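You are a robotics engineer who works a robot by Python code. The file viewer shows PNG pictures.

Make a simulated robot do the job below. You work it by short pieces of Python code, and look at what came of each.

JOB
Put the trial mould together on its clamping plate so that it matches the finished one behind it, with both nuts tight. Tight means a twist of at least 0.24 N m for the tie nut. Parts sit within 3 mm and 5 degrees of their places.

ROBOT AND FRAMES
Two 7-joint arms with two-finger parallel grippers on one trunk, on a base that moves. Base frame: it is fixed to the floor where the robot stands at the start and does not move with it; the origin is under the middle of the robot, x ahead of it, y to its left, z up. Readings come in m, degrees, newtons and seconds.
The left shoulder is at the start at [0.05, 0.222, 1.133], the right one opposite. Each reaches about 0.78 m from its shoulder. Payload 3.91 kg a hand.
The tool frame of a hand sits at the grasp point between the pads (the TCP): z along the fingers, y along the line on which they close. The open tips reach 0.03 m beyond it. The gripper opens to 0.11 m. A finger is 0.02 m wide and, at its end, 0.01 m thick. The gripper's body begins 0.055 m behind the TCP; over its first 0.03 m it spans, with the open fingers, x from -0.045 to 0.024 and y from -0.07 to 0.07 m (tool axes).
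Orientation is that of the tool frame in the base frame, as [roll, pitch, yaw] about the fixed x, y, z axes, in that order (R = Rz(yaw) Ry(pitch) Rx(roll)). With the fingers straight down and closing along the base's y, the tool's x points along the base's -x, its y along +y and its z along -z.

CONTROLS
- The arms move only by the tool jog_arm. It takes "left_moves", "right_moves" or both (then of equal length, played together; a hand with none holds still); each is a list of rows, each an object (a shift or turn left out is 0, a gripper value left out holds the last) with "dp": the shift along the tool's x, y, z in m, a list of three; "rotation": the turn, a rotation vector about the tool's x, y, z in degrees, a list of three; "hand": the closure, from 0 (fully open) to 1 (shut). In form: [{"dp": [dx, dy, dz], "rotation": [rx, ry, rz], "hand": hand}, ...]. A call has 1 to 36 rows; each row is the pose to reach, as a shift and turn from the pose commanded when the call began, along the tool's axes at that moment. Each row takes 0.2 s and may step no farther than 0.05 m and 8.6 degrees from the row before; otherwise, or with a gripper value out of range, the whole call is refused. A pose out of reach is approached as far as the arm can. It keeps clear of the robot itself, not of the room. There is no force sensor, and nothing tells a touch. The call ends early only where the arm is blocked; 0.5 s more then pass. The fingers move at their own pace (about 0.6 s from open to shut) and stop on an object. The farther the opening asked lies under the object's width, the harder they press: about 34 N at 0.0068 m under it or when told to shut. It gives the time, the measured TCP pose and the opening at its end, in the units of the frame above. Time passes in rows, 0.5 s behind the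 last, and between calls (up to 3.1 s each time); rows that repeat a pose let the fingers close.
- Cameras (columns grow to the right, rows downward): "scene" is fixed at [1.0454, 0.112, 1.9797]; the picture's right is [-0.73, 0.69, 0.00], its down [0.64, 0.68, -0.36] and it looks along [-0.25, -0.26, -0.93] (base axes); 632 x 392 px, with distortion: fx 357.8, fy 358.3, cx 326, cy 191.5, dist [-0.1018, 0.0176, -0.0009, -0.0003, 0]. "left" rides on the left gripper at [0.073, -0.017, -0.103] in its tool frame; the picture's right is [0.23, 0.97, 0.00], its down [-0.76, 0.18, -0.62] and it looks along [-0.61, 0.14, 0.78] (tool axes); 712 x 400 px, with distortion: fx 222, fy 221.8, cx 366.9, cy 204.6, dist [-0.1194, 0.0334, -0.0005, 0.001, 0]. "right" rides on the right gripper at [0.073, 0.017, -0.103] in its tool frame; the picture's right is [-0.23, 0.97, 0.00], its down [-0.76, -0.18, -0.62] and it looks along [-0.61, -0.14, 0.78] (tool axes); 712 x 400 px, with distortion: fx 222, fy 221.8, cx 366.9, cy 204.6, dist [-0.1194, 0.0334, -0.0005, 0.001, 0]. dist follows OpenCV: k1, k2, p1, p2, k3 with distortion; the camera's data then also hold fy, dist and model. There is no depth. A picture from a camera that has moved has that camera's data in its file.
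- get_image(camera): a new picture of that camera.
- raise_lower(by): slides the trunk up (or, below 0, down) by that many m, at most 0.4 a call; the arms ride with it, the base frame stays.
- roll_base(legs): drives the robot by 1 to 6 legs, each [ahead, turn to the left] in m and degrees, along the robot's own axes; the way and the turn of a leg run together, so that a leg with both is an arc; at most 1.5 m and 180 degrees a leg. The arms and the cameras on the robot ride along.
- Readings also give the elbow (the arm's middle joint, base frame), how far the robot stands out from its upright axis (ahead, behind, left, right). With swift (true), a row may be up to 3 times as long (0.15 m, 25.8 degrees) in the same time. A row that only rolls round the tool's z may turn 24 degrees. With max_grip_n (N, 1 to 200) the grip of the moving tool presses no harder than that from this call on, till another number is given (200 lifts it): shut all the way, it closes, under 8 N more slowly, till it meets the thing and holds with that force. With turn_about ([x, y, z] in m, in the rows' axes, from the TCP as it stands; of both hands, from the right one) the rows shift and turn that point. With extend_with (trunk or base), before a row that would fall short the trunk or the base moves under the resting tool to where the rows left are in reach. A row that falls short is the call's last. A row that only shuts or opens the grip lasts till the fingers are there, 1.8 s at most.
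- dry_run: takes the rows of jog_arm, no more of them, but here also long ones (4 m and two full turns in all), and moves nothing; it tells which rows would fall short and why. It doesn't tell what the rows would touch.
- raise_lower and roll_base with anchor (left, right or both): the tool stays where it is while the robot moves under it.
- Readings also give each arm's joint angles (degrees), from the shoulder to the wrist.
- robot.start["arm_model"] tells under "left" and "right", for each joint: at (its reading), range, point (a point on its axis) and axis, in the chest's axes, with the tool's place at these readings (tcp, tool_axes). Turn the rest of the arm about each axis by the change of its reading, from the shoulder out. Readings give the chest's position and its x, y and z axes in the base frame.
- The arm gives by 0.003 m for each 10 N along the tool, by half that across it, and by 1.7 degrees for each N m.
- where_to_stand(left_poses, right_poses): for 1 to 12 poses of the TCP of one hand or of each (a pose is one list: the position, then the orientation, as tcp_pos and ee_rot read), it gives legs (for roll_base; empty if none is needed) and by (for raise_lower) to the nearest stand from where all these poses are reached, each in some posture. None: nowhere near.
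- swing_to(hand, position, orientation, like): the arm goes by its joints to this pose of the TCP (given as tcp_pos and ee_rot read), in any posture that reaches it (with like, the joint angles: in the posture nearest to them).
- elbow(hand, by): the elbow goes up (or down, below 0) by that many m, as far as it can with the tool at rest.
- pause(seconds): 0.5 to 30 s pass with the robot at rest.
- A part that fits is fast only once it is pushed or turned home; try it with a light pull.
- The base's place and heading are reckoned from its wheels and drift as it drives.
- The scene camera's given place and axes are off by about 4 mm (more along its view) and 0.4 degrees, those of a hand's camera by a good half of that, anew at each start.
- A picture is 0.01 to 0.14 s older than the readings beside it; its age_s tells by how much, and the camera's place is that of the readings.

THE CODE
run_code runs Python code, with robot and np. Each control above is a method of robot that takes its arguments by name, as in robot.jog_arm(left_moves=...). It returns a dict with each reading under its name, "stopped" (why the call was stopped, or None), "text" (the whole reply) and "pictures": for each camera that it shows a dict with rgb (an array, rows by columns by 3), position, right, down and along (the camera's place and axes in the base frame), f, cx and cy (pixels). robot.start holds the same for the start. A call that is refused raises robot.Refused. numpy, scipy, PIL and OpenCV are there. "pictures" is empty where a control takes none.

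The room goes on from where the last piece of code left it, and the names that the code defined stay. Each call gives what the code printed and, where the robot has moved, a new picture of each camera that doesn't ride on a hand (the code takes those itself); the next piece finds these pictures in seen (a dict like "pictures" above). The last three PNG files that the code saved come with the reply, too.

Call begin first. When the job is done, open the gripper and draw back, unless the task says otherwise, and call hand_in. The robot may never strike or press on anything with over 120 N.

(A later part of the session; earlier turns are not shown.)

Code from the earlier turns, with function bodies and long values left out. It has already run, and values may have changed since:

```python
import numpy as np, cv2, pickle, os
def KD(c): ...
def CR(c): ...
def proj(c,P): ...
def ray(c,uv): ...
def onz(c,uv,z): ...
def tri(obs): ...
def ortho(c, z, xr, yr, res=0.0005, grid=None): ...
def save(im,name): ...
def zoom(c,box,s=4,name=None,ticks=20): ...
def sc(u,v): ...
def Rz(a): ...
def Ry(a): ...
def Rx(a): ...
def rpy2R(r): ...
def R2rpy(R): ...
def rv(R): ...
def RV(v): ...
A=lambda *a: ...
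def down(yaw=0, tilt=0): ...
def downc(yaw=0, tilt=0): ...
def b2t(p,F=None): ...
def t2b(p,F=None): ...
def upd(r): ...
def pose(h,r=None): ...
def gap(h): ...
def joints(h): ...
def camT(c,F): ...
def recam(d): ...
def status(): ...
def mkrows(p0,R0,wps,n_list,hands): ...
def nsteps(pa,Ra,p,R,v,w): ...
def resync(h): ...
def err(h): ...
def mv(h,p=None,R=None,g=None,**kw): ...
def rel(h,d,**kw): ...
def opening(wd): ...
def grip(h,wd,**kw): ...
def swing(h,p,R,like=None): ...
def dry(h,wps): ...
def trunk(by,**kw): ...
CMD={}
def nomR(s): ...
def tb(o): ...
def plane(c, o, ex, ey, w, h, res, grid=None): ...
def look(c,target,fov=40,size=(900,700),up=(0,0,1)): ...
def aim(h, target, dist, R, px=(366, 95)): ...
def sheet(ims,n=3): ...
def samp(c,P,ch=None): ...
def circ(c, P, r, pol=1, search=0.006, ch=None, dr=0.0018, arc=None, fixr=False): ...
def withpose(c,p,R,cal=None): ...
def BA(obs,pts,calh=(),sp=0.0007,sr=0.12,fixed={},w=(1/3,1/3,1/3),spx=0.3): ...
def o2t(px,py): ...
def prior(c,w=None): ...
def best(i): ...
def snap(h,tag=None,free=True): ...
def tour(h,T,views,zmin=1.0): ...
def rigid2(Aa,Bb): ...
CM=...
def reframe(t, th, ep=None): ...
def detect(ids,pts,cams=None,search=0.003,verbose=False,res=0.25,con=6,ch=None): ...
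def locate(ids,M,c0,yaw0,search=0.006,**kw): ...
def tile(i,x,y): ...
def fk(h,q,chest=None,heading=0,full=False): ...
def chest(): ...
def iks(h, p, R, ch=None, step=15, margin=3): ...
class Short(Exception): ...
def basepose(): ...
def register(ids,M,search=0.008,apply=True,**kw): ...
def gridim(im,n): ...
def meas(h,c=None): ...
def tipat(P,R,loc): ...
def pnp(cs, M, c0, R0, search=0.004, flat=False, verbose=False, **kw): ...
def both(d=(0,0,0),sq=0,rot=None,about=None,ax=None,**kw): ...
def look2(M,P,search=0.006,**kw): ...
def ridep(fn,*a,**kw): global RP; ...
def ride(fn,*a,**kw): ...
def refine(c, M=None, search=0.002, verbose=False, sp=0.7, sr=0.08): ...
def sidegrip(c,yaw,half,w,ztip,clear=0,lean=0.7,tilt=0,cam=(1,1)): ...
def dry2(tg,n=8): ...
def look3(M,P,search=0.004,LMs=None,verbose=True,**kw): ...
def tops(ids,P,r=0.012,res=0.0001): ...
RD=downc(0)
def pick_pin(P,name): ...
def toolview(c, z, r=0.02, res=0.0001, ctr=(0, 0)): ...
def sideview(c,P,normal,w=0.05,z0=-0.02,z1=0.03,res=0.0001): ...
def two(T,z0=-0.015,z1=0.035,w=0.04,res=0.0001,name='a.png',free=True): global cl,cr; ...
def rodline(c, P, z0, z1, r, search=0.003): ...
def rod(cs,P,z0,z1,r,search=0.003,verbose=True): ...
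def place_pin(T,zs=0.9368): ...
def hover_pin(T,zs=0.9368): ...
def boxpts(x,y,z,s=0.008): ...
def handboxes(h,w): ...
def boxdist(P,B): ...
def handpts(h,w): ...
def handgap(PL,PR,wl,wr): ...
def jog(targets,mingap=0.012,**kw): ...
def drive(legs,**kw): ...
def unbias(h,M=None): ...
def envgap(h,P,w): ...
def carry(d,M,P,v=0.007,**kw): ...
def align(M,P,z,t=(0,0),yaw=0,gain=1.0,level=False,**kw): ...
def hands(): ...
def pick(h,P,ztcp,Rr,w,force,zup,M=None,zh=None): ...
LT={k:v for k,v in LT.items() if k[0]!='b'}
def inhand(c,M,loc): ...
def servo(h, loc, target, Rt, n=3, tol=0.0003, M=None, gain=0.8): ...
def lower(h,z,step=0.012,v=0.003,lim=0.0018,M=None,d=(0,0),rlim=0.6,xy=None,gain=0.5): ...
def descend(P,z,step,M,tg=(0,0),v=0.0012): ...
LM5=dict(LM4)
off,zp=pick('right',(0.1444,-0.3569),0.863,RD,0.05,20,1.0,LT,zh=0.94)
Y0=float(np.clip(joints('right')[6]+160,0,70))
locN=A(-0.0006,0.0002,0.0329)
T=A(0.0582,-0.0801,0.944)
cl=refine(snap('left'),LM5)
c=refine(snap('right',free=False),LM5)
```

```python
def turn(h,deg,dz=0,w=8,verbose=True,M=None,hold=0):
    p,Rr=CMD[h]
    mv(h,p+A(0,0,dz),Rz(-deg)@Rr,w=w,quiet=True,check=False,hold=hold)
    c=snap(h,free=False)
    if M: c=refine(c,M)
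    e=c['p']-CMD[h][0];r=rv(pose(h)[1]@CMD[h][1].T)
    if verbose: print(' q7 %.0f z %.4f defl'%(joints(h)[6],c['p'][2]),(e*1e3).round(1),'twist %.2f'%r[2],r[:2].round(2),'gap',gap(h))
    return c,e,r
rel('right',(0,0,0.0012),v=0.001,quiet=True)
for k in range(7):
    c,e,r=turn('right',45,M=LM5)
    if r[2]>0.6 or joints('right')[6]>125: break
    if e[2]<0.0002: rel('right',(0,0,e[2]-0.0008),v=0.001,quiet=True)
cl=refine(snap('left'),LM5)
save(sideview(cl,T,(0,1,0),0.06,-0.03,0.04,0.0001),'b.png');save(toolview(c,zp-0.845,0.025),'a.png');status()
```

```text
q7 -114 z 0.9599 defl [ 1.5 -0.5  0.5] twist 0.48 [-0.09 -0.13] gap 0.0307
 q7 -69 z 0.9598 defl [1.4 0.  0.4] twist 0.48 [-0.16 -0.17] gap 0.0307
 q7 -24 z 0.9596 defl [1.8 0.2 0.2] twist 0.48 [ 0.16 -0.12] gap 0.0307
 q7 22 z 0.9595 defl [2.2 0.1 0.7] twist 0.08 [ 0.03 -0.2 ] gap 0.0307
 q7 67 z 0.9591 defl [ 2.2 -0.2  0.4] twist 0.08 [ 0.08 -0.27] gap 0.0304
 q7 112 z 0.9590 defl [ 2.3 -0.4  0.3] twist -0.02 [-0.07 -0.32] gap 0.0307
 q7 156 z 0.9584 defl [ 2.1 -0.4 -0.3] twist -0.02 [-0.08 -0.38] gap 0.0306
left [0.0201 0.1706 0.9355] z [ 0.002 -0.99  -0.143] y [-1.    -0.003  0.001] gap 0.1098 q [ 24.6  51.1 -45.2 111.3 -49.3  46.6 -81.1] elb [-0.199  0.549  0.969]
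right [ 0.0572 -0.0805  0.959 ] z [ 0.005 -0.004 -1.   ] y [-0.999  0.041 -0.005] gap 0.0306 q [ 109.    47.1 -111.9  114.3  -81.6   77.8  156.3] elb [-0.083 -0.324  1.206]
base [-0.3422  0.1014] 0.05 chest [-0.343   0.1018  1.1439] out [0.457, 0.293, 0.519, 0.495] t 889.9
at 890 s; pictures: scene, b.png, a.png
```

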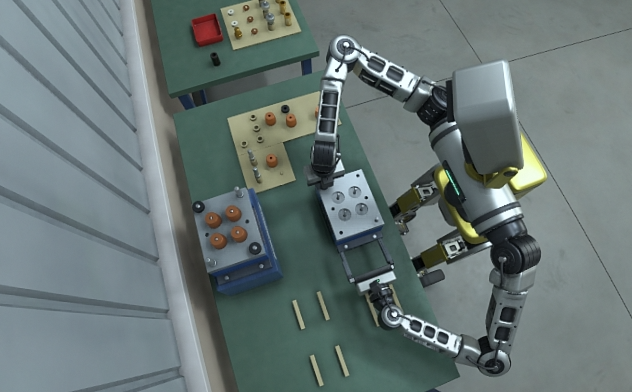

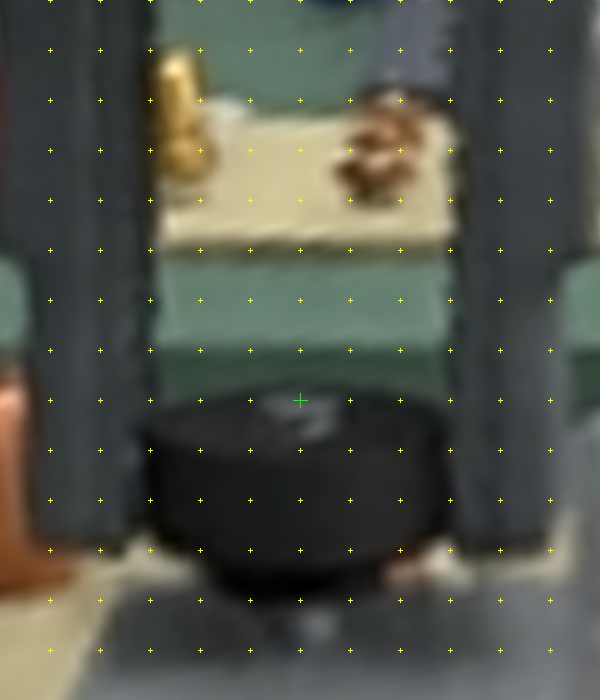

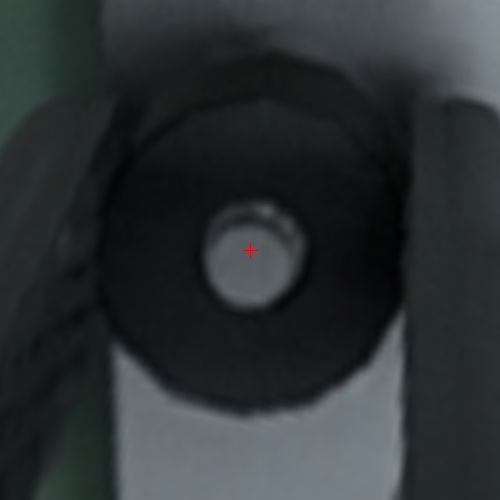

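```python
def rewind(h,deg,w=0.042):
    r0=rv(pose(h)[1]@CMD[h][1].T)[2]
    grip(h,w,quiet=True);r1=rv(pose(h)[1]@CMD[h][1].T)[2]
    print('released: twist %.2f -> %.2f'%(r0,r1))
    n=int(np.ceil(deg/110))
    for k in range(n):
        p,Rr=CMD[h];mv(h,p,Rz(deg/n)@Rr,w=15,quiet=True,check=False)
def centre(h,T,z,M):
    c=refine(snap(h,free=False),M);d=A(T[0],T[1],z)-c['p'];print('centre',(d*1e3).round(1))
    if np.linalg.norm(d)>0.0005: rel(h,d*A(0.7,0.7,1),v=0.002,quiet=True)
def stroke(h,T,z,force,M,step=45):
    rewind(h,joints(h)[6]+160);centre(h,T,z,M)
    mv(h,g=1.0,max_grip_n=force,quiet=True);print('grip',gap(h),'twist %.2f'%rv(pose(h)[1]@CMD[h][1].T)[2])
    while joints(h)[6]+step<166:
        c,e,r=turn(h,step,dz=-0.0015*step/360,M=M)
        if r[2]>0.85: return True
    return False
def nutview(name='b.png'):
    cl=refine(snap('left'),LM5);save(sideview(cl,T,(0,1,0),0.06,-0.035,0.015,0.0001),name)
stroke('right',T,0.9586,12,LM5);nutview('a.png')
stroke('right',T,0.9573,12,LM5);nutview('b.png')
```

```text
released: twist -0.02 -> -0.02
centre [-0.2  1.   1. ]
grip 0.0315 twist 0.08
 q7 -114 z 0.9582 defl [ 1.9 -1.2 -1.4] twist 0.08 [ 0.01 -0.33] gap 0.0315
 q7 -69 z 0.9582 defl [ 1.6 -0.9 -1.3] twist 0.08 [-0.02 -0.32] gap 0.0315
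 q7 -24 z 0.9581 defl [ 1.8 -0.6 -1.2] twist 0.08 [-0.04 -0.31] gap 0.0315
 q7 21 z 0.9579 defl [ 2.  -0.7 -1.1] twist -0.02 [ 0.1 -0.7] gap 0.0314
 q7 66 z 0.9578 defl [ 2.1 -0.8 -1.1] twist 0.08 [-0.12 -0.57] gap 0.0314
 q7 110 z 0.9578 defl [ 2.3 -0.9 -0.9] twist -0.02 [-0.35 -0.31] gap 0.0314
 q7 155 z 0.9572 defl [ 2.2 -1.  -1.3] twist 0.18 [ 0.03 -0.39] gap 0.0314
released: twist 0.18 -> 0.08
centre [ 0.9  0.4 -0.3]
grip 0.0315 twist -0.02
 q7 -114 z 0.9568 defl [ 1.1 -1.5 -1.2] twist -0.22 [-0.09  0.07] gap 0.0315
 q7 -70 z 0.9566 defl [ 1.1 -1.  -1.2] twist -0.02 [-0.15  0.11] gap 0.0315
 q7 -25 z 0.9569 defl [ 1.4 -0.6 -0.8] twist -0.02 [-0.03 -0.01] gap 0.0315
 q7 20 z 0.9564 defl [ 2.  -0.7 -1. ] twist -0.02 [-0.03  0.01] gap 0.0315
 q7 65 z 0.9563 defl [ 2.  -1.2 -1. ] twist 0.18 [ 0.08 -0.47] gap 0.0315
 q7 111 z 0.9562 defl [ 2.  -1.5 -0.9] twist -0.02 [-0.28 -0.39] gap 0.0315
 q7 155 z 0.9555 defl [ 1.9 -1.2 -1.4] twist -0.02 [-0.27  0.02] gap 0.0315
at 928 s; pictures: scene, a.png, b.png
```

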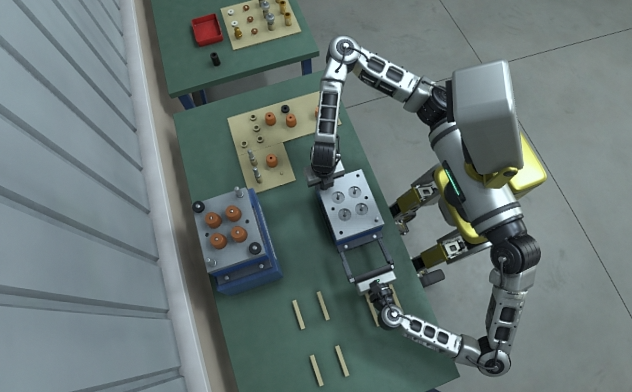

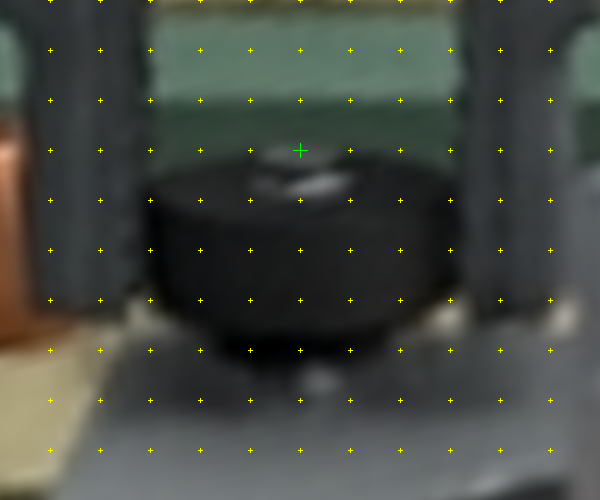

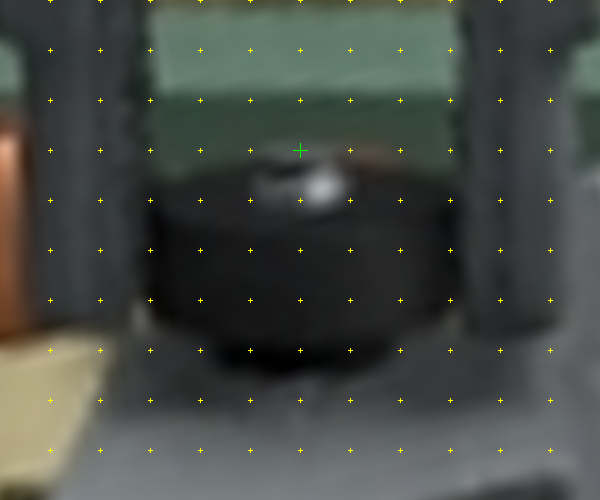

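```python
done=stroke('right',T,0.957,12,LM5,step=32);nutview('a.png')
if not done:
    done=stroke('right',T,0.9565,12,LM5,step=20);nutview('b.png')
print(done)
```

```text
released: twist -0.02 -> -0.02
centre [0.1 0.  0.9]
grip 0.0308 twist -0.02
 q7 -128 z 0.9555 defl [ 2.4 -1.5 -2.2] twist -0.12 [ 0.04 -0.13] gap 0.0302
 q7 -95 z 0.9554 defl [ 2.1 -1.8 -2.1] twist -0.22 [-0.29 -0.25] gap 0.0302
 q7 -64 z 0.9554 defl [ 1.6 -1.9 -2. ] twist 0.18 [-0.25 -0.22] gap 0.0302
 q7 -31 z 0.9554 defl [ 1.3 -1.7 -1.8] twist 0.28 [-0.42 -0.16] gap 0.0302
 q7 1 z 0.9552 defl [ 1.1 -1.5 -1.9] twist 0.18 [-0.17 -0.27] gap 0.0302
 q7 33 z 0.9551 defl [ 1.1 -1.2 -1.8] twist -0.12 [-0.37 -0.19] gap 0.0302
 q7 65 z 0.9551 defl [ 1.  -1.2 -1.7] twist -0.02 [ 0.19 -0.27] gap 0.0302
 q7 97 z 0.9551 defl [ 1.2 -0.9 -1.6] twist -0.12 [-0.1  -0.13] gap 0.0302
 q7 129 z 0.9547 defl [ 1.6 -0.7 -1.9] twist -0.02 [-0.11  0.07] gap 0.0302
 q7 160 z 0.9546 defl [ 1.9 -0.9 -1.8] twist -0.12 [-0.05  0.12] gap 0.0302
released: twist -0.12 -> -0.12
centre [-0.6 -0.9  1.5]
grip 0.0306 twist 0.18
 q7 -140 z 0.9559 defl [ 2.  -1.  -1.9] twist 0.08 [ 0.16 -0.07] gap 0.0306
 q7 -120 z 0.9558 defl [ 1.8 -1.  -1.9] twist -0.02 [ 0.12 -0.12] gap 0.0307
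 q7 -100 z 0.9558 defl [ 1.7 -0.9 -1.9] twist -0.02 [0.06 0.16] gap 0.0307
 q7 -80 z 0.9557 defl [ 1.5 -0.6 -1.9] twist 0.28 [-0.35 -0.16] gap 0.0303
 q7 -60 z 0.9557 defl [ 1.4 -0.6 -1.8] twist 0.08 [-0.05 -0.17] gap 0.0303
 q7 -40 z 0.9557 defl [ 1.5 -0.4 -1.7] twist 0.18 [-0.   -0.12] gap 0.0302
 q7 -20 z 0.9558 defl [ 1.6 -0.4 -1.6] twist 0.18 [ 0.23 -0.34] gap 0.0302
 q7 0 z 0.9555 defl [ 1.8 -0.4 -1.7] twist -0.02 [ 0.28 -0.04] gap 0.0302
 q7 20 z 0.9555 defl [ 1.9 -0.4 -1.7] twist 0.28 [ 0.03 -0.34] gap 0.0301
 q7 40 z 0.9554 defl [ 2.1 -0.3 -1.7] twist 0.08 [-0.08 -0.33] gap 0.0308
 q7 60 z 0.9555 defl [ 1.6 -0.6 -1.5] twist -0.02 [-0.03  0.23] gap 0.0314
 q7 80 z 0.9559 defl [ 1.5 -0.4 -1. ] twist 0.38 [-0.13 -0.03] gap 0.0305
 q7 100 z 0.9557 defl [ 2.6 -1.  -1.2] twist 0.28 [-0.03 -0.19] gap 0.0315
 q7 120 z 0.9551 defl [ 1.6 -0.  -1.6] twist 0.38 [-0.17 -0.22] gap 0.0315
 q7 141 z 0.9549 defl [ 1.9  0.3 -1.8] twist -0.02 [-0.14 -0.12] gap 0.0312
 q7 160 z 0.9548 defl [ 2.1  0.1 -1.8] twist 0.38 [-0.1  -0.38] gap 0.0315
False
at 973 s; pictures: scene, a.png, b.png
```

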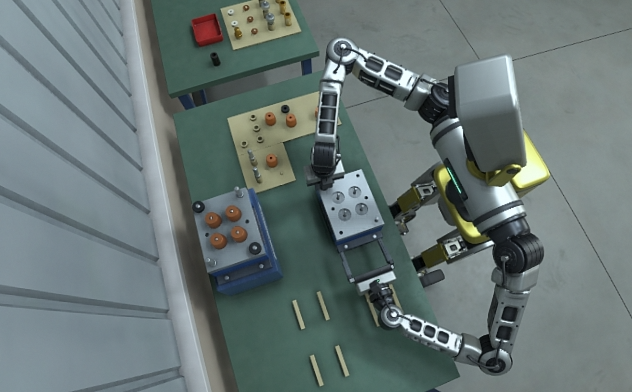

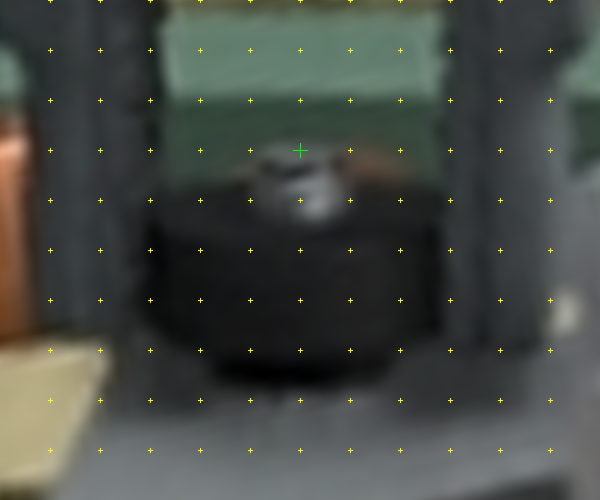

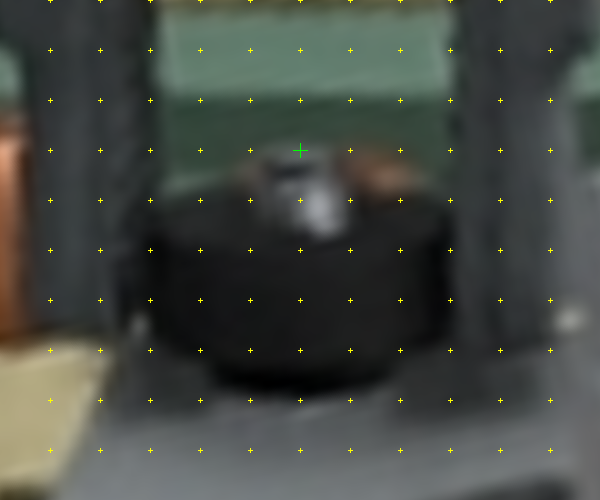

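```python
def tw(h):
    c=snap(h,free=False);return rv(pose(h)[1]@CMD[h][1].T)[2],rv(c['tR']@CMD[h][1].T)[2]
def tighten(h,T,z,M,goal=0.9,step=2,n=30,back=110):
    rewind(h,back);centre(h,T,z,M)
    b=tw(h);mv(h,g=1.0,max_grip_n=200,quiet=True);print('open',np.round(b,2),'shut',np.round(tw(h),2),gap(h))
    for k in range(n):
        p,Rr=CMD[h];mv(h,p,Rz(-step)@Rr,w=1,quiet=True,check=False,hold=1)
        t=tw(h);print(' turned',(k+1)*step,'twist',np.round(t,2),'gap',gap(h))
        if np.mean(t)>goal: break
    upd(robot.pause(seconds=1.0));t=tw(h)
    grip(h,0.042,quiet=True);b=tw(h)
    print('held',np.round(t,2),'released',np.round(b,2),'torque N m %.2f'%((np.mean(t)-np.mean(b))/1.7))
tighten('right',T,0.9555,LM5)
nutview('a.png')
```

```text
released: twist 0.38 -> 0.08
centre [ 0.8 -1.3 -0.4]
open [-0.02 -0.12] shut [-0.02 -0.15] 0.0309
 turned 2 twist [0.68 0.57] gap 0.0309
 turned 4 twist [0.78 0.69] gap 0.0309
 turned 6 twist [0.38 0.31] gap 0.0309
 turned 8 twist [0.48 0.48] gap 0.0309
 turned 10 twist [0.88 0.63] gap 0.0309
 turned 12 twist [0.98 0.74] gap 0.0309
 turned 14 twist [0.88 0.65] gap 0.0309
 turned 16 twist [0.88 0.69] gap 0.0309
 turned 18 twist [0.88 0.82] gap 0.0309
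 turned 20 twist [0.78 0.66] gap 0.0309
 turned 22 twist [0.88 0.82] gap 0.0309
 turned 24 twist [0.58 0.49] gap 0.0309
 turned 26 twist [0.78 0.82] gap 0.031
 turned 28 twist [0.68 0.54] gap 0.031
 turned 30 twist [0.88 0.76] gap 0.0309
 turned 32 twist [0.48 0.62] gap 0.0309
 turned 34 twist [0.58 0.58] gap 0.0309
 turned 36 twist [0.68 0.55] gap 0.0309
 turned 38 twist [0.48 0.5 ] gap 0.0308
 turned 40 twist [0.28 0.15] gap 0.0307
 turned 42 twist [0.28 0.25] gap 0.0308
 turned 44 twist [0.18 0.22] gap 0.0304
 turned 46 twist [0.18 0.05] gap 0.0305
 turned 48 twist [0.38 0.3 ] gap 0.0297
 turned 50 twist [0.88 0.65] gap 0.0296
 turned 52 twist [0.98 0.73] gap 0.0296
 turned 54 twist [1.08 1.02] gap 0.0296
held [0.78 0.56] released [0.18 0.01] torque N m 0.34
at 998 s; pictures: scene, a.png
```

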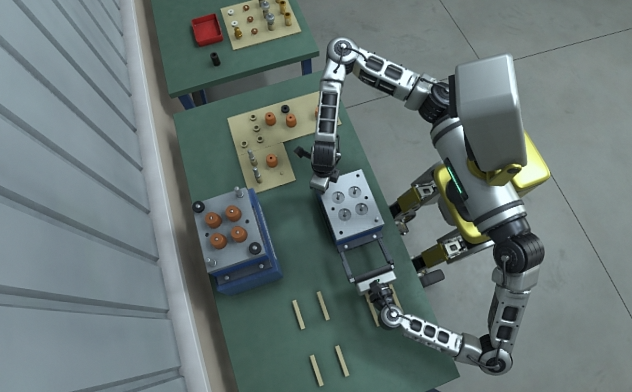

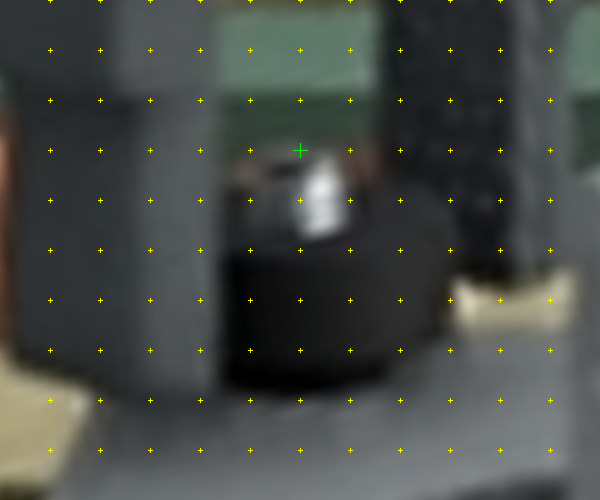

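```python
def nutimg(h='right'):
    c=refine(snap(h,free=False),LM5)
    im=ortho(c,0.9373,(T[0]-0.022,T[0]+0.022),(T[1]-0.022,T[1]+0.022),0.00008)[:550,:550]
    return np.clip((im/255.)**0.5*330,0,255).astype(np.uint8)
def proof(h,deg=14,step=2):
    grip(h,0.05,quiet=True);i0=nutimg();b=tw(h)
    mv(h,g=1.0,max_grip_n=200,quiet=True);out=[]
    for k in range(deg//step):
        p,Rr=CMD[h];mv(h,p,Rz(-step)@Rr,w=1,quiet=True,check=False,hold=1);out.append((round(float(np.mean(tw(h))),2),gap(h)))
    grip(h,0.05,quiet=True);b2=tw(h);print('base',np.round(b,2),out,'after',np.round(b2,2))
    p,Rr=CMD[h];mv(h,p,Rz(deg)@Rr,quiet=True,check=False)
    return np.hstack([i0,nutimg()])
save(proof('right'),'a.png')
```

```text
base [0.18 0.01] [(0.82, 0.0298), (0.98, 0.0298), (1.01, 0.0298), (1.06, 0.0298), (0.9, 0.0298), (0.8, 0.0298), (1.05, 0.0298)] after [-0.02  0.04]
at 1006 s; pictures: scene, a.png
```

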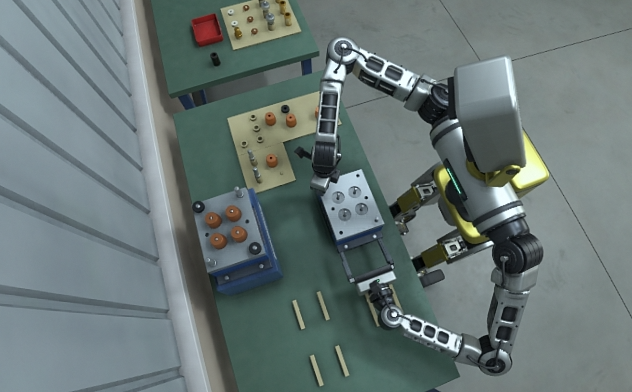

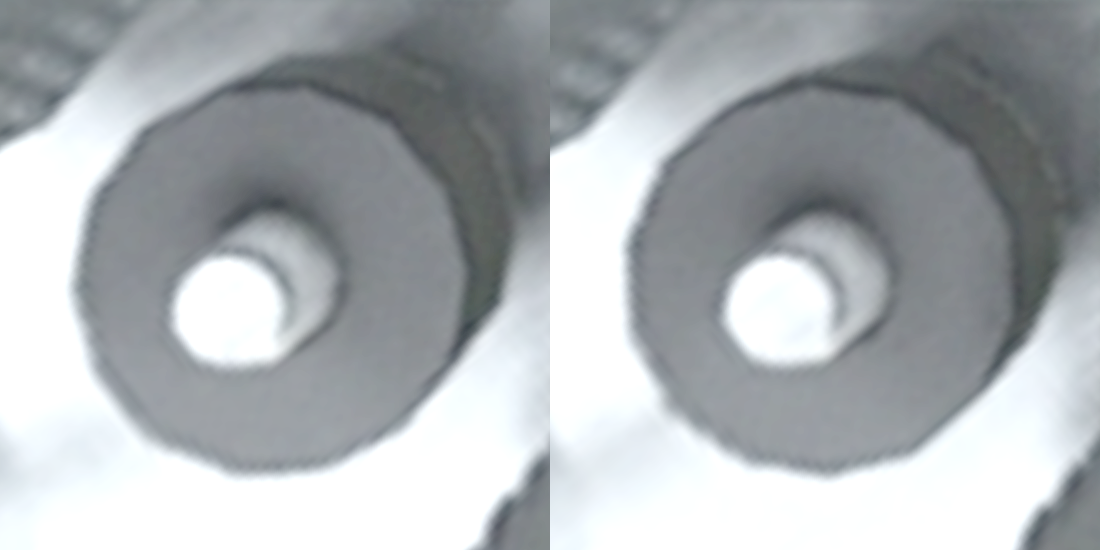

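```python
rel('right',(0,0,0.08),v=0.015,quiet=True)
mv('left',A(-0.03,0.29,0.945),downc(-90,82),v=0.02,quiet=True)
print(joints('right'),R2rpy(CMD['right'][1]))
mv('right',A(0.07,-0.25,1.03),down(-150),quiet=True)
mv('right',A(0.08,-0.45,1.0),RD,quiet=True)
LM5.pop('tF');LM5['tF']=CM['tF']
off,zp=pick('right',(0.0809,-0.4565),0.863,RD,0.05,20,1.0,LT,zh=0.94)
c=snap('right',free=False)
f=circ(c,c['p']+c['R']@A(0,0,zp-0.845),0.0055,1,0.003);hn=c['R'].T@(f['P']-c['p']);print(hn,f['r'],f['res'])
mv('right',A(0.05,-0.2,1.03),down(-90),v=0.025,quiet=True)
T=A(-0.058,0.0801,0.944)
mv('right',A(T[0],T[1],1.03),down(0),v=0.025,quiet=True);print(joints('right'))
Y0=float(np.clip(joints('right')[6]+160,0,90));print(Y0)
mv('right',A(T[0],T[1],1.0),down(Y0),v=0.02,quiet=True);status()
locN=A((hn[0]+off[0])/2,hn[1],zp-0.829)
c=servo('right',locN,T+A(0,0,0.003),down(Y0),n=4,M=LM5,gain=0.6)
cl=refine(snap('left'),LM5,verbose=True)
save(sideview(cl,T,(0,1,0),0.06,-0.03,0.04,0.0001),'b.png');save(sheet([cl['rgb'],c['rgb']],1),'a.png')
```

```text
[ 110.9   48.3 -101.3  112.7  -76.    88.8  102.9] [179.9136  -0.1329 -39.7336]
offset [-1.7 -1.  -1.4]
right at [ 0.0826 -0.4577  0.8637] err mm [ 3.1 -0.5 -1.9] deg [ 0.3 -0.3 -0.1] gap 0.0312 elb z 1.14
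part in tool [-1.3 -0.4 -0. ] TCP z 0.8629
right at [ 0.0846 -0.4588  0.997 ] err mm [ 3.7 -2.3 -3. ] deg [ 0.4 -0.2 -0.1] gap 0.0312 elb z 1.18
[-0.0018  0.0002  0.0179] 0.0055874215799068625 0.09016355958064082
[105.4  20.7 -90.7 123.2 -75.4  86.1 -78. ]
82.0
left [-0.0306  0.2894  0.9454] z [-0.001 -0.99  -0.143] y [-1.     0.001  0.   ] gap 0.1098 q [   0.4   72.1  -27.   113.1  -27.6   57.8 -103.5] elb [-0.274  0.606  1.058]
right [-0.0568  0.0801  0.9991] z [ 0.     0.002 -1.   ] y [-0.99  0.14  0.  ] gap 0.0312 q [  96.5   20.7  -89.4  124.3  -83.4   88.8 -158.3] elb [-0.006 -0.207  1.194]
base [-0.3422  0.1014] 0.05 chest [-0.342   0.1024  1.1591] out [0.392, 0.293, 0.572, 0.362] t 1029.9
 servo err mm [ 1.33  1.27 17.77] deg [ 0.06  0.04 -0.01]
 servo err mm [ 1.37  0.43 -0.65] deg [ 0.07 -0.02 -0.06]
 servo err mm [0.29 0.86 0.24] deg [ 0.08  0.   -0.07]
 servo err mm [-0.28 -0.6   0.07] deg [ 0.12 -0.04 -0.05]
 servo err mm [-0.3  -0.64 -0.09] deg [ 0.06 -0.02 -0.05]
refine left [-0.54 -0.52  0.53 -0.05 -0.02 -0.03] ['w1', 'c4', 'tN'] px 1.89
at 1033 s; pictures: scene, b.png, a.png
```

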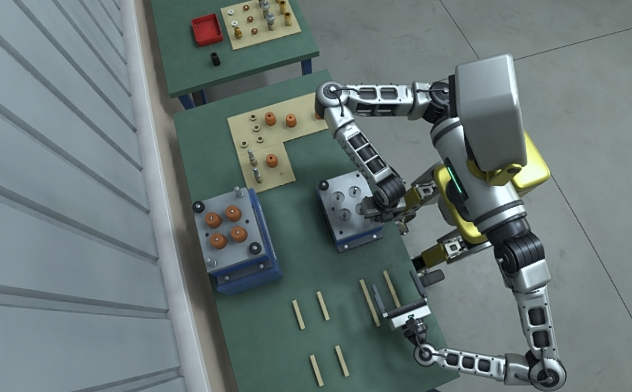

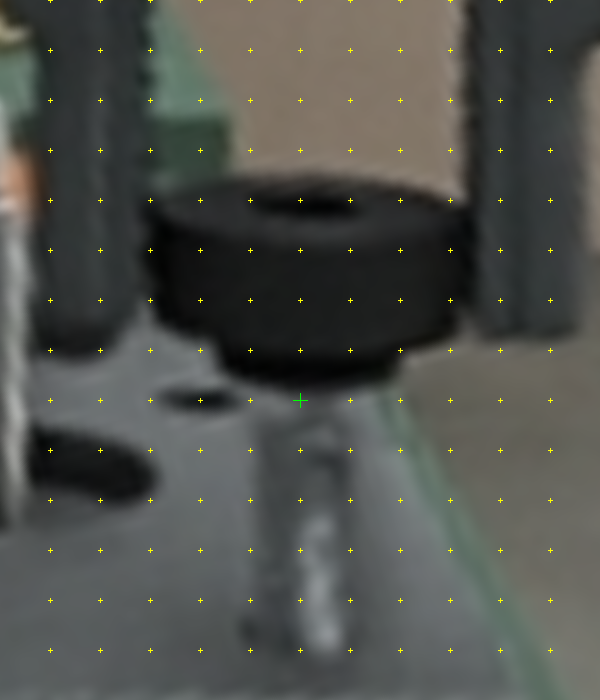

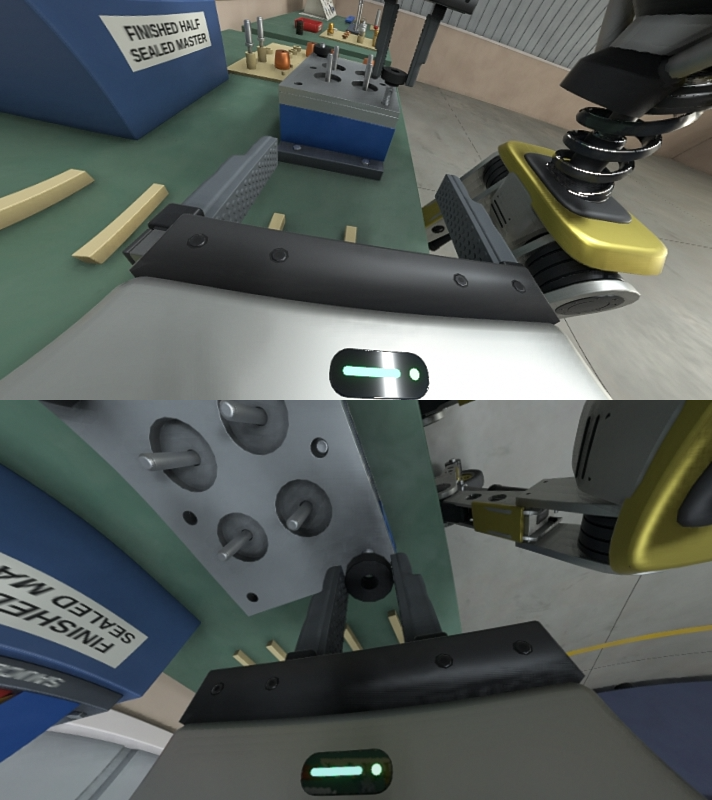

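```python
import inspect
status()
print(T, zp)
print(LM5 if len(str(LM5))<3000 else list(LM5))
print(LT if len(str(LT))<3000 else list(LT))
```

```text
left [-0.0306  0.2894  0.9454] z [-0.001 -0.99  -0.143] y [-1.     0.001  0.   ] gap 0.1098 q [   0.4   72.1  -27.   113.1  -27.6   57.8 -103.5] elb [-0.274  0.606  1.058]
right [-0.06    0.0781  0.9806] z [ 0.     0.002 -1.   ] y [-0.99  0.14 -0.  ] gap 0.0312 q [  94.7   20.9  -91.5  125.2  -86.4   87.6 -157.7] elb [-0.007 -0.205  1.183]
base [-0.3422  0.1014] 0.05 chest [-0.342   0.1024  1.1591] out [0.391, 0.293, 0.572, 0.364] t 1032.6
[-0.058   0.0801  0.944 ] 0.8628732594759657
{'w1': array([0.05  , 0.111 , 0.8454]), 'w2': array([ 0.05  , -0.111 ,  0.8454]), 'w3': array([-0.05  ,  0.111 ,  0.8454]), 'w4': array([-0.05  , -0.111 ,  0.8454]), 'ecA': array([ 0.1468, -0.4286,  0.8694]), 'ecB': array([ 0.0764, -0.3957,  0.8694]), 'ecC': array([-0.0364, -0.3916,  0.8696]), 'ecD': array([ 0.1893, -0.2612,  0.8695]), 'c0': array([0.0585, 0.0801, 0.9214]), 'c1': array([0.0563, 0.0001, 0.9213]), 'c4': array([-0.0557,  0.0005,  0.9213]), 'c5': array([-0.058 , -0.0795,  0.9213]), 'tN': array([-0.058,  0.08 ,  0.944]), 'k0': array([0.0284, 0.0302, 0.9213]), 'k1': array([ 0.0282, -0.0298,  0.9213]), 'k2': array([-0.0276,  0.0304,  0.9213]), 'k3': array([-0.0278, -0.0296,  0.9213]), 'tF': array([ 0.058, -0.08 ,  0.944])}
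{'ecA': array([ 0.1468, -0.4286,  0.8694]), 'ecB': array([ 0.0764, -0.3957,  0.8694]), 'ecC': array([-0.0364, -0.3916,  0.8696]), 'ecD': array([ 0.1893, -0.2612,  0.8695])}
at 1033 s; pictures: none, as the robot has not moved
```

```python
LM5.pop('tN',None)
ok=lower('right',0.957,step=0.0015,v=0.001,M=LM5,lim=0.0015,d=(0.0003,0.0005))
print(ok);nutview()
```

```text
 TCP [-0.0579  0.0787  0.9796] defl [ 1.4 -0.8 -1.4] [ 0.34 -0.04 -0.18]
 TCP [-0.0578  0.0789  0.9782] defl [ 1.5 -0.7 -1.4] [ 0.3  -0.01 -0.18]
 TCP [-0.0578  0.0789  0.9768] defl [ 1.5 -0.6 -1.2] [ 0.26 -0.03 -0.19]
 TCP [-0.0579  0.0788  0.9757] defl [ 1.5 -0.7 -0.9] [ 0.35 -0.05 -0.17]
 TCP [-0.0578  0.0789  0.9743] defl [ 1.6 -0.7 -0.8] [ 0.27  0.01 -0.18]
 TCP [-0.0578  0.0788  0.9729] defl [ 1.5 -0.8 -0.6] [ 0.35 -0.03 -0.16]
 TCP [-0.0577  0.0788  0.9708] defl [ 1.6 -0.7 -1.3] [ 0.29 -0.01 -0.17]
 TCP [-0.0576  0.0788  0.9694] defl [ 1.7 -0.8 -1.2] [ 0.33  0.04 -0.17]
 TCP [-0.0572  0.0787  0.9681] defl [ 2.1 -0.9 -0.9] [ 0.28  0.05 -0.23]
 TCP [-0.0573  0.0786  0.9668] defl [ 2.  -0.9 -0.7] [ 0.35  0.   -0.18]
 TCP [-0.0572  0.0789  0.965 ] defl [ 2.1 -0.7 -1.1] [ 0.28  0.13 -0.15]
 TCP [-0.0572  0.0787  0.9636] defl [ 2.1 -0.8 -0.9] [ 0.32 -0.08 -0.18]
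 TCP [-0.0575  0.0788  0.9626] defl [ 1.8 -0.7 -0.5] [ 0.26  0.03 -0.16]
 TCP [-0.0578  0.0787  0.961 ] defl [ 1.5 -0.8 -0.6] [ 0.25 -0.01 -0.16]
 TCP [-0.0578  0.0788  0.9609] defl [ 1.5 -0.8  0.8] [ 0.25 -0.07 -0.16]
contact
False
refine: nothing
at 1043 s; pictures: scene, b.png
```

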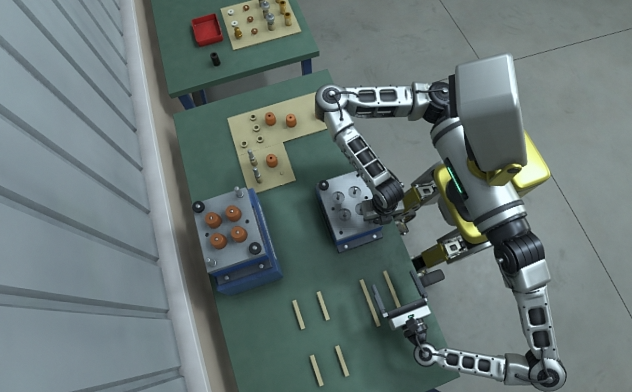

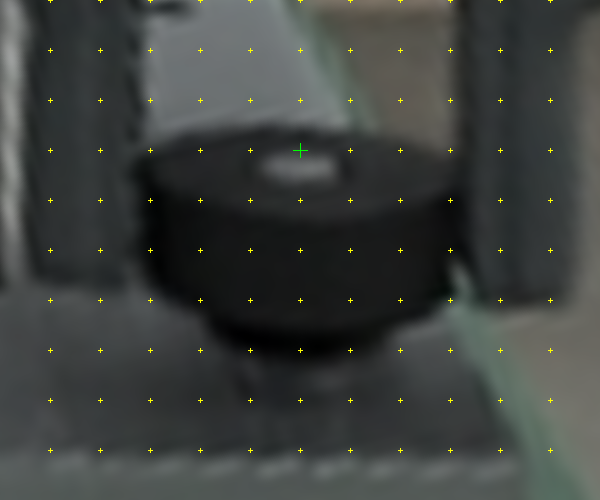

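```python
rel('right',(0,0,0.0013),v=0.002,quiet=True)
grip('right',0.042,quiet=True)
centre('right',T,0.9605,LM5)
mv('right',g=1.0,max_grip_n=12,quiet=True);print(gap('right'))
c=refine(snap('right',free=False),LM5);print(c['p'],(c['p']-CMD['right'][0])*1e3)
rel('right',(0,0,-0.001),v=0.002,quiet=True)
for k in range(7):
    c,e,r=turn('right',45,dz=-0.0002,M=LM5)
    if r[2]>0.85: break
nutview()
```

```text
centre [-0.3  1.3 -0.5]
0.0315
[-0.0577  0.0801  0.96  ] [ 1.8555 -0.2865 -0.8966]
 q7 -113 z 0.9600 defl [ 1.6 -0.3  0.3] twist 0.33 [ 0.04 -0.35] gap 0.0315
 q7 -68 z 0.9593 defl [ 1.7 -0.5 -0.2] twist 0.33 [ 0.1  -0.11] gap 0.0314
 q7 -23 z 0.9593 defl [ 1.6 -0.4  0. ] twist 0.03 [-0.01 -0.15] gap 0.0315
 q7 22 z 0.9588 defl [ 1.3 -0.5 -0.3] twist 0.23 [ 0.16 -0.34] gap 0.0316
 q7 68 z 0.9587 defl [ 1.5 -0.1 -0.2] twist 0.13 [-0.13 -0.35] gap 0.031
 q7 113 z 0.9585 defl [ 1.5 -0.1 -0.2] twist 0.13 [ 0.04 -0.31] gap 0.0315
 q7 158 z 0.9580 defl [ 1.7  0.  -0.5] twist 0.03 [-0.07 -0.41] gap 0.0315
refine: nothing
at 1057 s; pictures: scene, b.png
```

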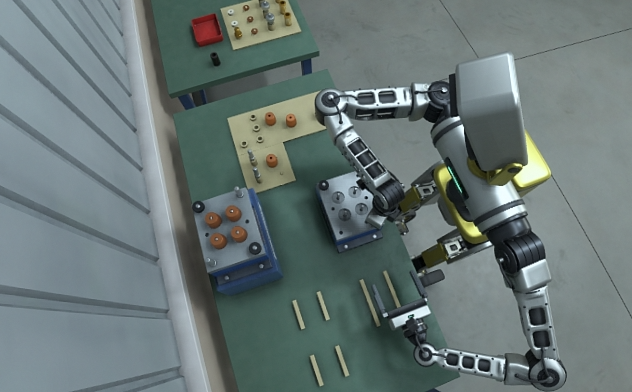

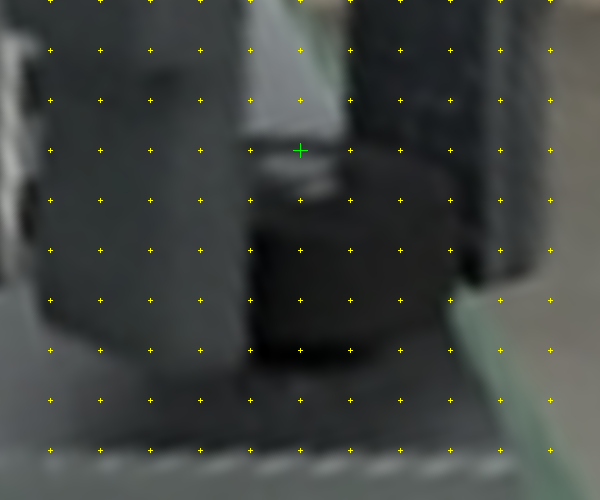

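```python
for z in (0.9586,0.9578):
    if stroke('right',T,z,12,LM5,45): break
nutview()
```

```text
released: twist 0.03 -> 0.03
centre [0.3 0.  1.6]
grip 0.0316 twist 0.13
 q7 -115 z 0.9589 defl [ 1.3 -0.6 -0.9] twist 0.13 [ 0.06 -0.21] gap 0.0316
 q7 -70 z 0.9585 defl [ 1.1 -0.5 -1.2] twist 0.13 [ 0.19 -0.32] gap 0.0316
 q7 -26 z 0.9581 defl [ 1.2 -0.1 -1.4] twist 0.03 [-0.14 -0.14] gap 0.0316
 q7 19 z 0.9580 defl [ 1.3 -0.3 -1.3] twist 0.33 [ 0.18 -0.23] gap 0.0316
 q7 64 z 0.9578 defl [ 1.6  0.  -1.3] twist 0.13 [-0.17 -0.14] gap 0.0316
 q7 109 z 0.9581 defl [ 2.  -0.1 -0.9] twist 0.03 [ 0.17 -0.12] gap 0.0316
 q7 154 z 0.9577 defl [ 1.8 -0.4 -1.1] twist 0.03 [ 0.03 -0.35] gap 0.0316
released: twist 0.03 -> 0.03
centre [-0.1 -0.2  0.6]
grip 0.0309 twist 0.03
 q7 -114 z 0.9582 defl [ 1.9  0.1 -1. ] twist 0.13 [-0.16 -0.25] gap 0.0308
 q7 -69 z 0.9579 defl [ 0.9 -0.3 -1.1] twist 0.03 [ 0.18 -0.32] gap 0.0305
 q7 -24 z 0.9576 defl [ 0.8  0.1 -1.2] twist -0.17 [ 0.12 -0.31] gap 0.0305
 q7 20 z 0.9572 defl [ 1.4  0.3 -1.4] twist 0.03 [ 0.09 -0.13] gap 0.0305
 q7 65 z 0.9572 defl [ 1.9  0.3 -1.2] twist -0.07 [ 0.03 -0.23] gap 0.0305
 q7 110 z 0.9571 defl [ 2.2 -0.  -1.1] twist -0.07 [-0.05 -0.3 ] gap 0.0305
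 q7 155 z 0.9568 defl [ 2.2 -0.3 -1.3] twist -0.27 [-0.18 -0.25] gap 0.0305
refine: nothing
at 1094 s; pictures: scene, b.png
```

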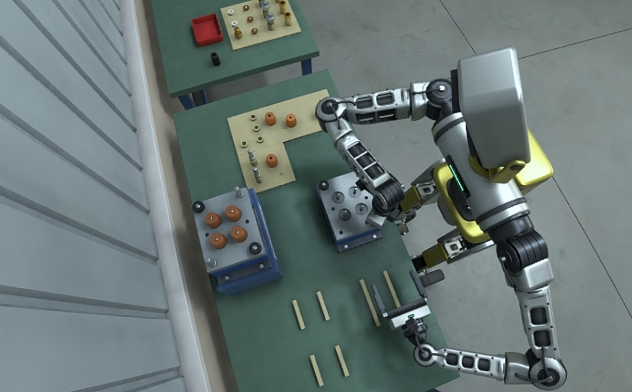

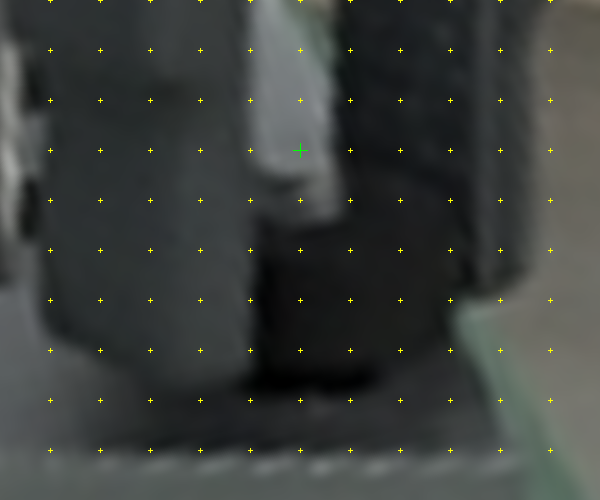

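```python
stroke('right',T,0.9568,12,LM5,45)
nutview()
```

```text
released: twist -0.27 -> 0.23
centre [-0.1  0.6 -0.9]
grip 0.031 twist -0.17
 q7 -114 z 0.9560 defl [ 1.4 -0.8 -1. ] twist 0.13 [-0.16 -0.25] gap 0.031
 q7 -69 z 0.9556 defl [ 1.4 -0.6 -1.2] twist 0.03 [-0.12 -0.39] gap 0.031
 q7 -24 z 0.9551 defl [ 1.5 -0.8 -1.5] twist -0.17 [ 0.07 -0.09] gap 0.0309
 q7 20 z 0.9549 defl [ 1.4 -0.3 -1.5] twist -0.27 [-0.12 -0.21] gap 0.0309
 q7 65 z 0.9549 defl [ 1.7 -0.3 -1.3] twist -0.17 [ 0.1  -0.31] gap 0.0309
 q7 110 z 0.9547 defl [ 1.9 -0.4 -1.3] twist -0.07 [ 0.05 -0.31] gap 0.0309
 q7 154 z 0.9543 defl [ 1.7 -0.7 -1.5] twist 0.03 [ 0.22 -0.44] gap 0.0309
refine: nothing
at 1114 s; pictures: scene, b.png
```

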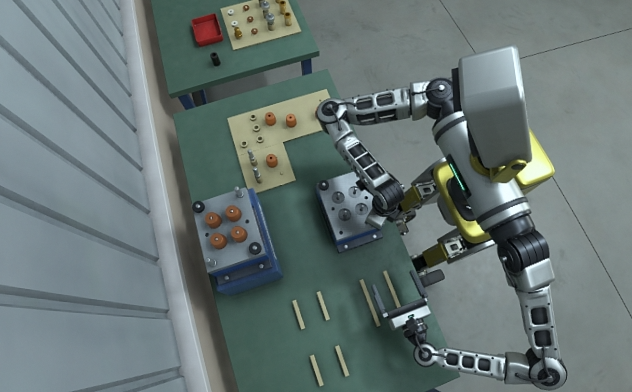

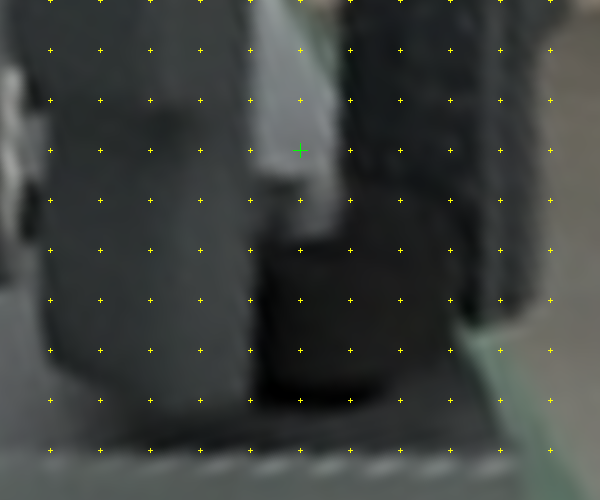

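```python
rewind('right',joints('right')[6]+160);centre('right',T,0.9562,LM5)
mv('right',g=1.0,max_grip_n=12,quiet=True);g0=gap('right');print(g0)
for k in range(15):
    c,e,r=turn('right',20,dz=-0.00003,M=LM5)
    if r[2]>0.85 or abs(gap('right')-g0)>0.0006: break
nutview()
```

```text
released: twist 0.03 -> -0.07
centre [-0.2  0.3  2.3]
0.0315
 q7 -139 z 0.9569 defl [ 2.  -0.8 -1.2] twist 0.03 [ 0.05 -0.12] gap 0.0315
 q7 -119 z 0.9567 defl [ 1.9 -0.8 -1.3] twist 0.03 [-0.06 -0.2 ] gap 0.0315
 q7 -99 z 0.9567 defl [ 2.  -0.6 -1.3] twist 0.13 [-0.13 -0.16] gap 0.0315
 q7 -79 z 0.9565 defl [ 2.1 -0.9 -1.5] twist -0.17 [ 0.03 -0.3 ] gap 0.0315
 q7 -59 z 0.9563 defl [ 2.2 -1.  -1.6] twist 0.03 [-0.17 -0.26] gap 0.0315
 q7 -39 z 0.9563 defl [ 2.1 -1.1 -1.6] twist 0.03 [-0.1  -0.17] gap 0.0315
 q7 -19 z 0.9560 defl [ 2.  -1.2 -1.9] twist 0.23 [-0.24 -0.18] gap 0.0315
 q7 1 z 0.9560 defl [ 1.6 -1.1 -1.8] twist 0.13 [ 0.05 -0.21] gap 0.0315
 q7 20 z 0.9559 defl [ 1.7 -0.4 -1.9] twist 0.43 [-0.1  -0.01] gap 0.0315
 q7 40 z 0.9561 defl [ 2.1  0.6 -1.7] twist 0.13 [ 0.04 -0.15] gap 0.0303
refine: nothing
at 1131 s; pictures: scene, b.png
```

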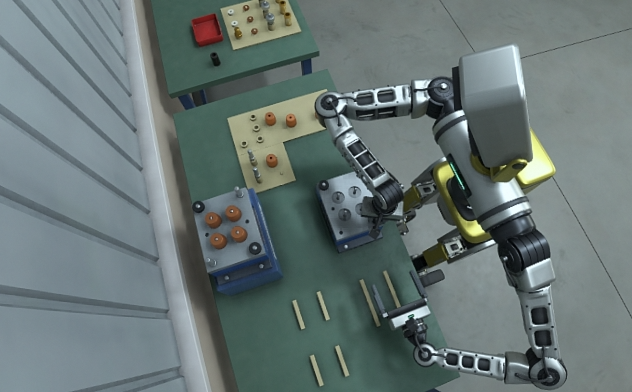

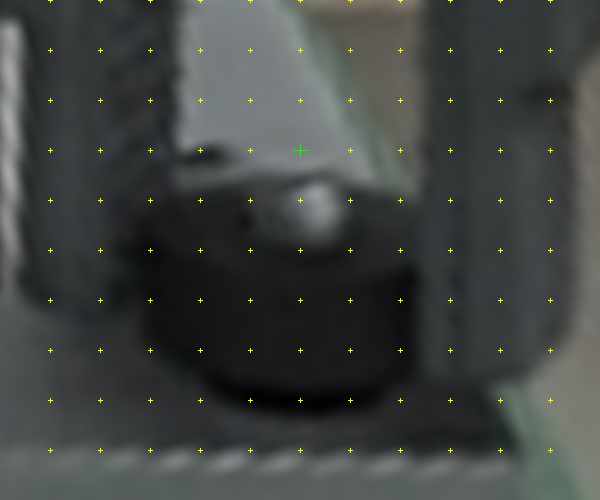

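```python
tighten('right',T,0.9557,LM5,goal=0.85,n=32,back=110)
nutview()
```

```text
released: twist 0.13 -> 0.13
centre [-0.1 -0.6 -1.2]
open [0.13 0.06] shut [0.13 0.05] 0.03
 turned 2 twist [0.13 0.02] gap 0.03
 turned 4 twist [0.43 0.36] gap 0.03
 turned 6 twist [0.23 0.23] gap 0.03
 turned 8 twist [0.33 0.19] gap 0.03
 turned 10 twist [0.33 0.43] gap 0.03
 turned 12 twist [0.43 0.43] gap 0.03
 turned 14 twist [0.43 0.4 ] gap 0.03
 turned 16 twist [0.23 0.26] gap 0.03
 turned 18 twist [0.43 0.29] gap 0.03
 turned 20 twist [0.73 0.51] gap 0.03
 turned 22 twist [0.43 0.38] gap 0.03
 turned 24 twist [0.53 0.43] gap 0.03
 turned 26 twist [0.53 0.49] gap 0.03
 turned 28 twist [0.53 0.48] gap 0.03
 turned 30 twist [0.53 0.37] gap 0.03
 turned 32 twist [0.63 0.61] gap 0.03
 turned 34 twist [0.73 0.63] gap 0.03
 turned 36 twist [0.73 0.54] gap 0.03
 turned 38 twist [0.83 0.74] gap 0.03
 turned 40 twist [0.83 0.83] gap 0.03
 turned 42 twist [0.63 0.51] gap 0.03
 turned 44 twist [0.83 0.69] gap 0.03
 turned 46 twist [0.53 0.33] gap 0.03
 turned 48 twist [0.93 0.9 ] gap 0.03
held [0.53 0.61] released [ 0.13 -0.07] torque N m 0.32
refine: nothing
at 1154 s; pictures: scene, b.png
```

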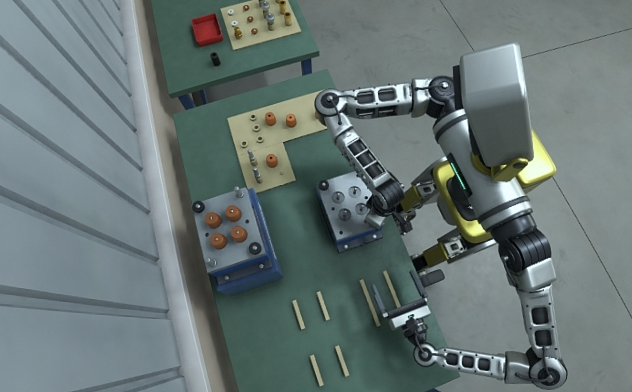

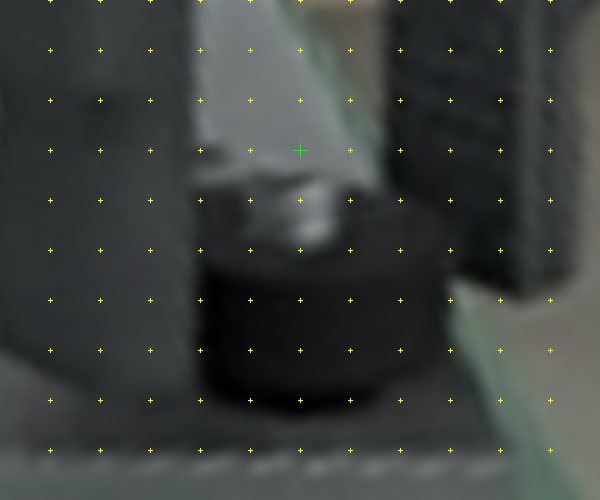

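```python
b=tw('right');mv('right',g=1.0,max_grip_n=200,quiet=True);print('open',np.round(b,2),'shut',np.round(tw('right'),2),gap('right'))
L=[]
for k in range(11):
    p,Rr=CMD['right'];mv('right',p,Rz(-2)@Rr,w=1,quiet=True,check=False,hold=1)
    t=tw('right');L.append(np.mean(t));print(' turned',(k+1)*2,np.round(t,2),gap('right'))
    if len(L)>2 and np.mean(L[-3:])>0.9: break
upd(robot.pause(seconds=1.0));t=tw('right')
grip('right',0.042,quiet=True);b=tw('right')
print('held',np.round(t,2),'released',np.round(b,2),'torque N m %.2f'%((np.mean(t)-np.mean(b))/1.7))
status()
```

```text
open [ 0.13 -0.07] shut [ 0.03 -0.11] 0.0298
 turned 2 [0.73 0.62] 0.0298
 turned 4 [0.73 0.71] 0.0298
 turned 6 [0.73 0.62] 0.0298
 turned 8 [0.93 0.78] 0.0298
 turned 10 [1.03 1.02] 0.0298
 turned 12 [1.13 1.02] 0.0298
held [0.73 0.67] released [0.23 0.22] torque N m 0.28
left [-0.0306  0.2892  0.9454] z [ 0.003 -0.99  -0.141] y [-1.    -0.003  0.   ] gap 0.1098 q [   0.6   68.8  -29.2  109.6  -30.    59.1 -105.5] elb [-0.277  0.6    1.069]
right [-0.059   0.0814  0.9554] z [ 0.005  0.    -1.   ] y [0.918 0.396 0.005] gap 0.0416 q [ 82.6  20.5 -91.9 124.3 -98.5  90.2  -9.3] elb [-0.007 -0.207  1.145]
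base [-0.3422  0.1014] 0.05 chest [-0.3424  0.1021  1.1843] out [0.392, 0.293, 0.567, 0.362] t 1160.6
at 1161 s; pictures: scene
```

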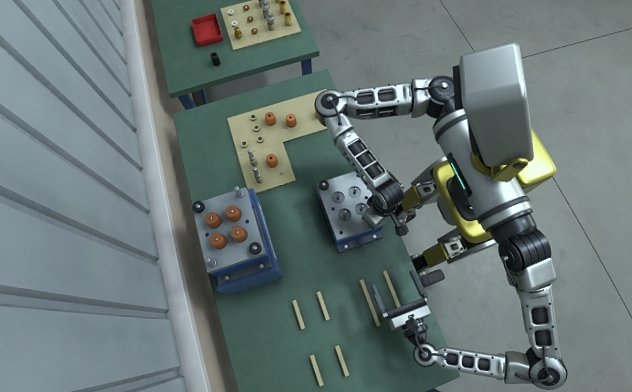

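```python
grip('right',0.055,quiet=True)
rel('right',(0,0,0.08),v=0.015,quiet=True)
mv('right',A(-0.03,0.0,1.04),down(0),quiet=True)
cm=refine(snap('right'),LM5,verbose=True)
save(look(cm,(0,0,0.93),fov=70),'a.png')
mv('right',A(-0.04,-0.25,1.02),down(0),quiet=True)
mv('right',A(-0.0364,-0.3916,0.93),down(0),quiet=True)
c1=refine(snap('right'),LT,verbose=True)
save(look(c1,(-0.0364,-0.3916,0.85),fov=30),'b.png')
save(c1['rgb'],'c.png')
status()
```

```text
refine right [ 0.35 -0.59 -0.68  0.03  0.02  0.07] ['ecA', 'ecB', 'ecC', 'c1', 'c4', 'c5', 'k0', 'k1', 'k2', 'k3'] px 0.31
refine right [ 0.23 -0.09 -0.13 -0.    0.01  0.01] ['ecB', 'ecC'] px 0.12
left [-0.0307  0.2894  0.9453] z [ 0.003 -0.99  -0.141] y [-1.    -0.003  0.   ] gap 0.1098 q [   0.5   69.4  -28.9  110.2  -29.6   58.8 -105.1] elb [-0.274  0.599  1.067]
right [-0.0339 -0.3926  0.9277] z [ 0.002  0.007 -1.   ] y [-0.003  1.     0.007] gap 0.0551 q [  66.    98.5  -80.9  106.9  -90.6   74.8 -171.4] elb [-0.311 -0.418  1.194]
base [-0.3422  0.1014] 0.05 chest [-0.3428  0.1027  1.1797] out [0.382, 0.293, 0.568, 0.57] t 1169.3
at 1169 s; pictures: scene, a.png, b.png, c.png
```

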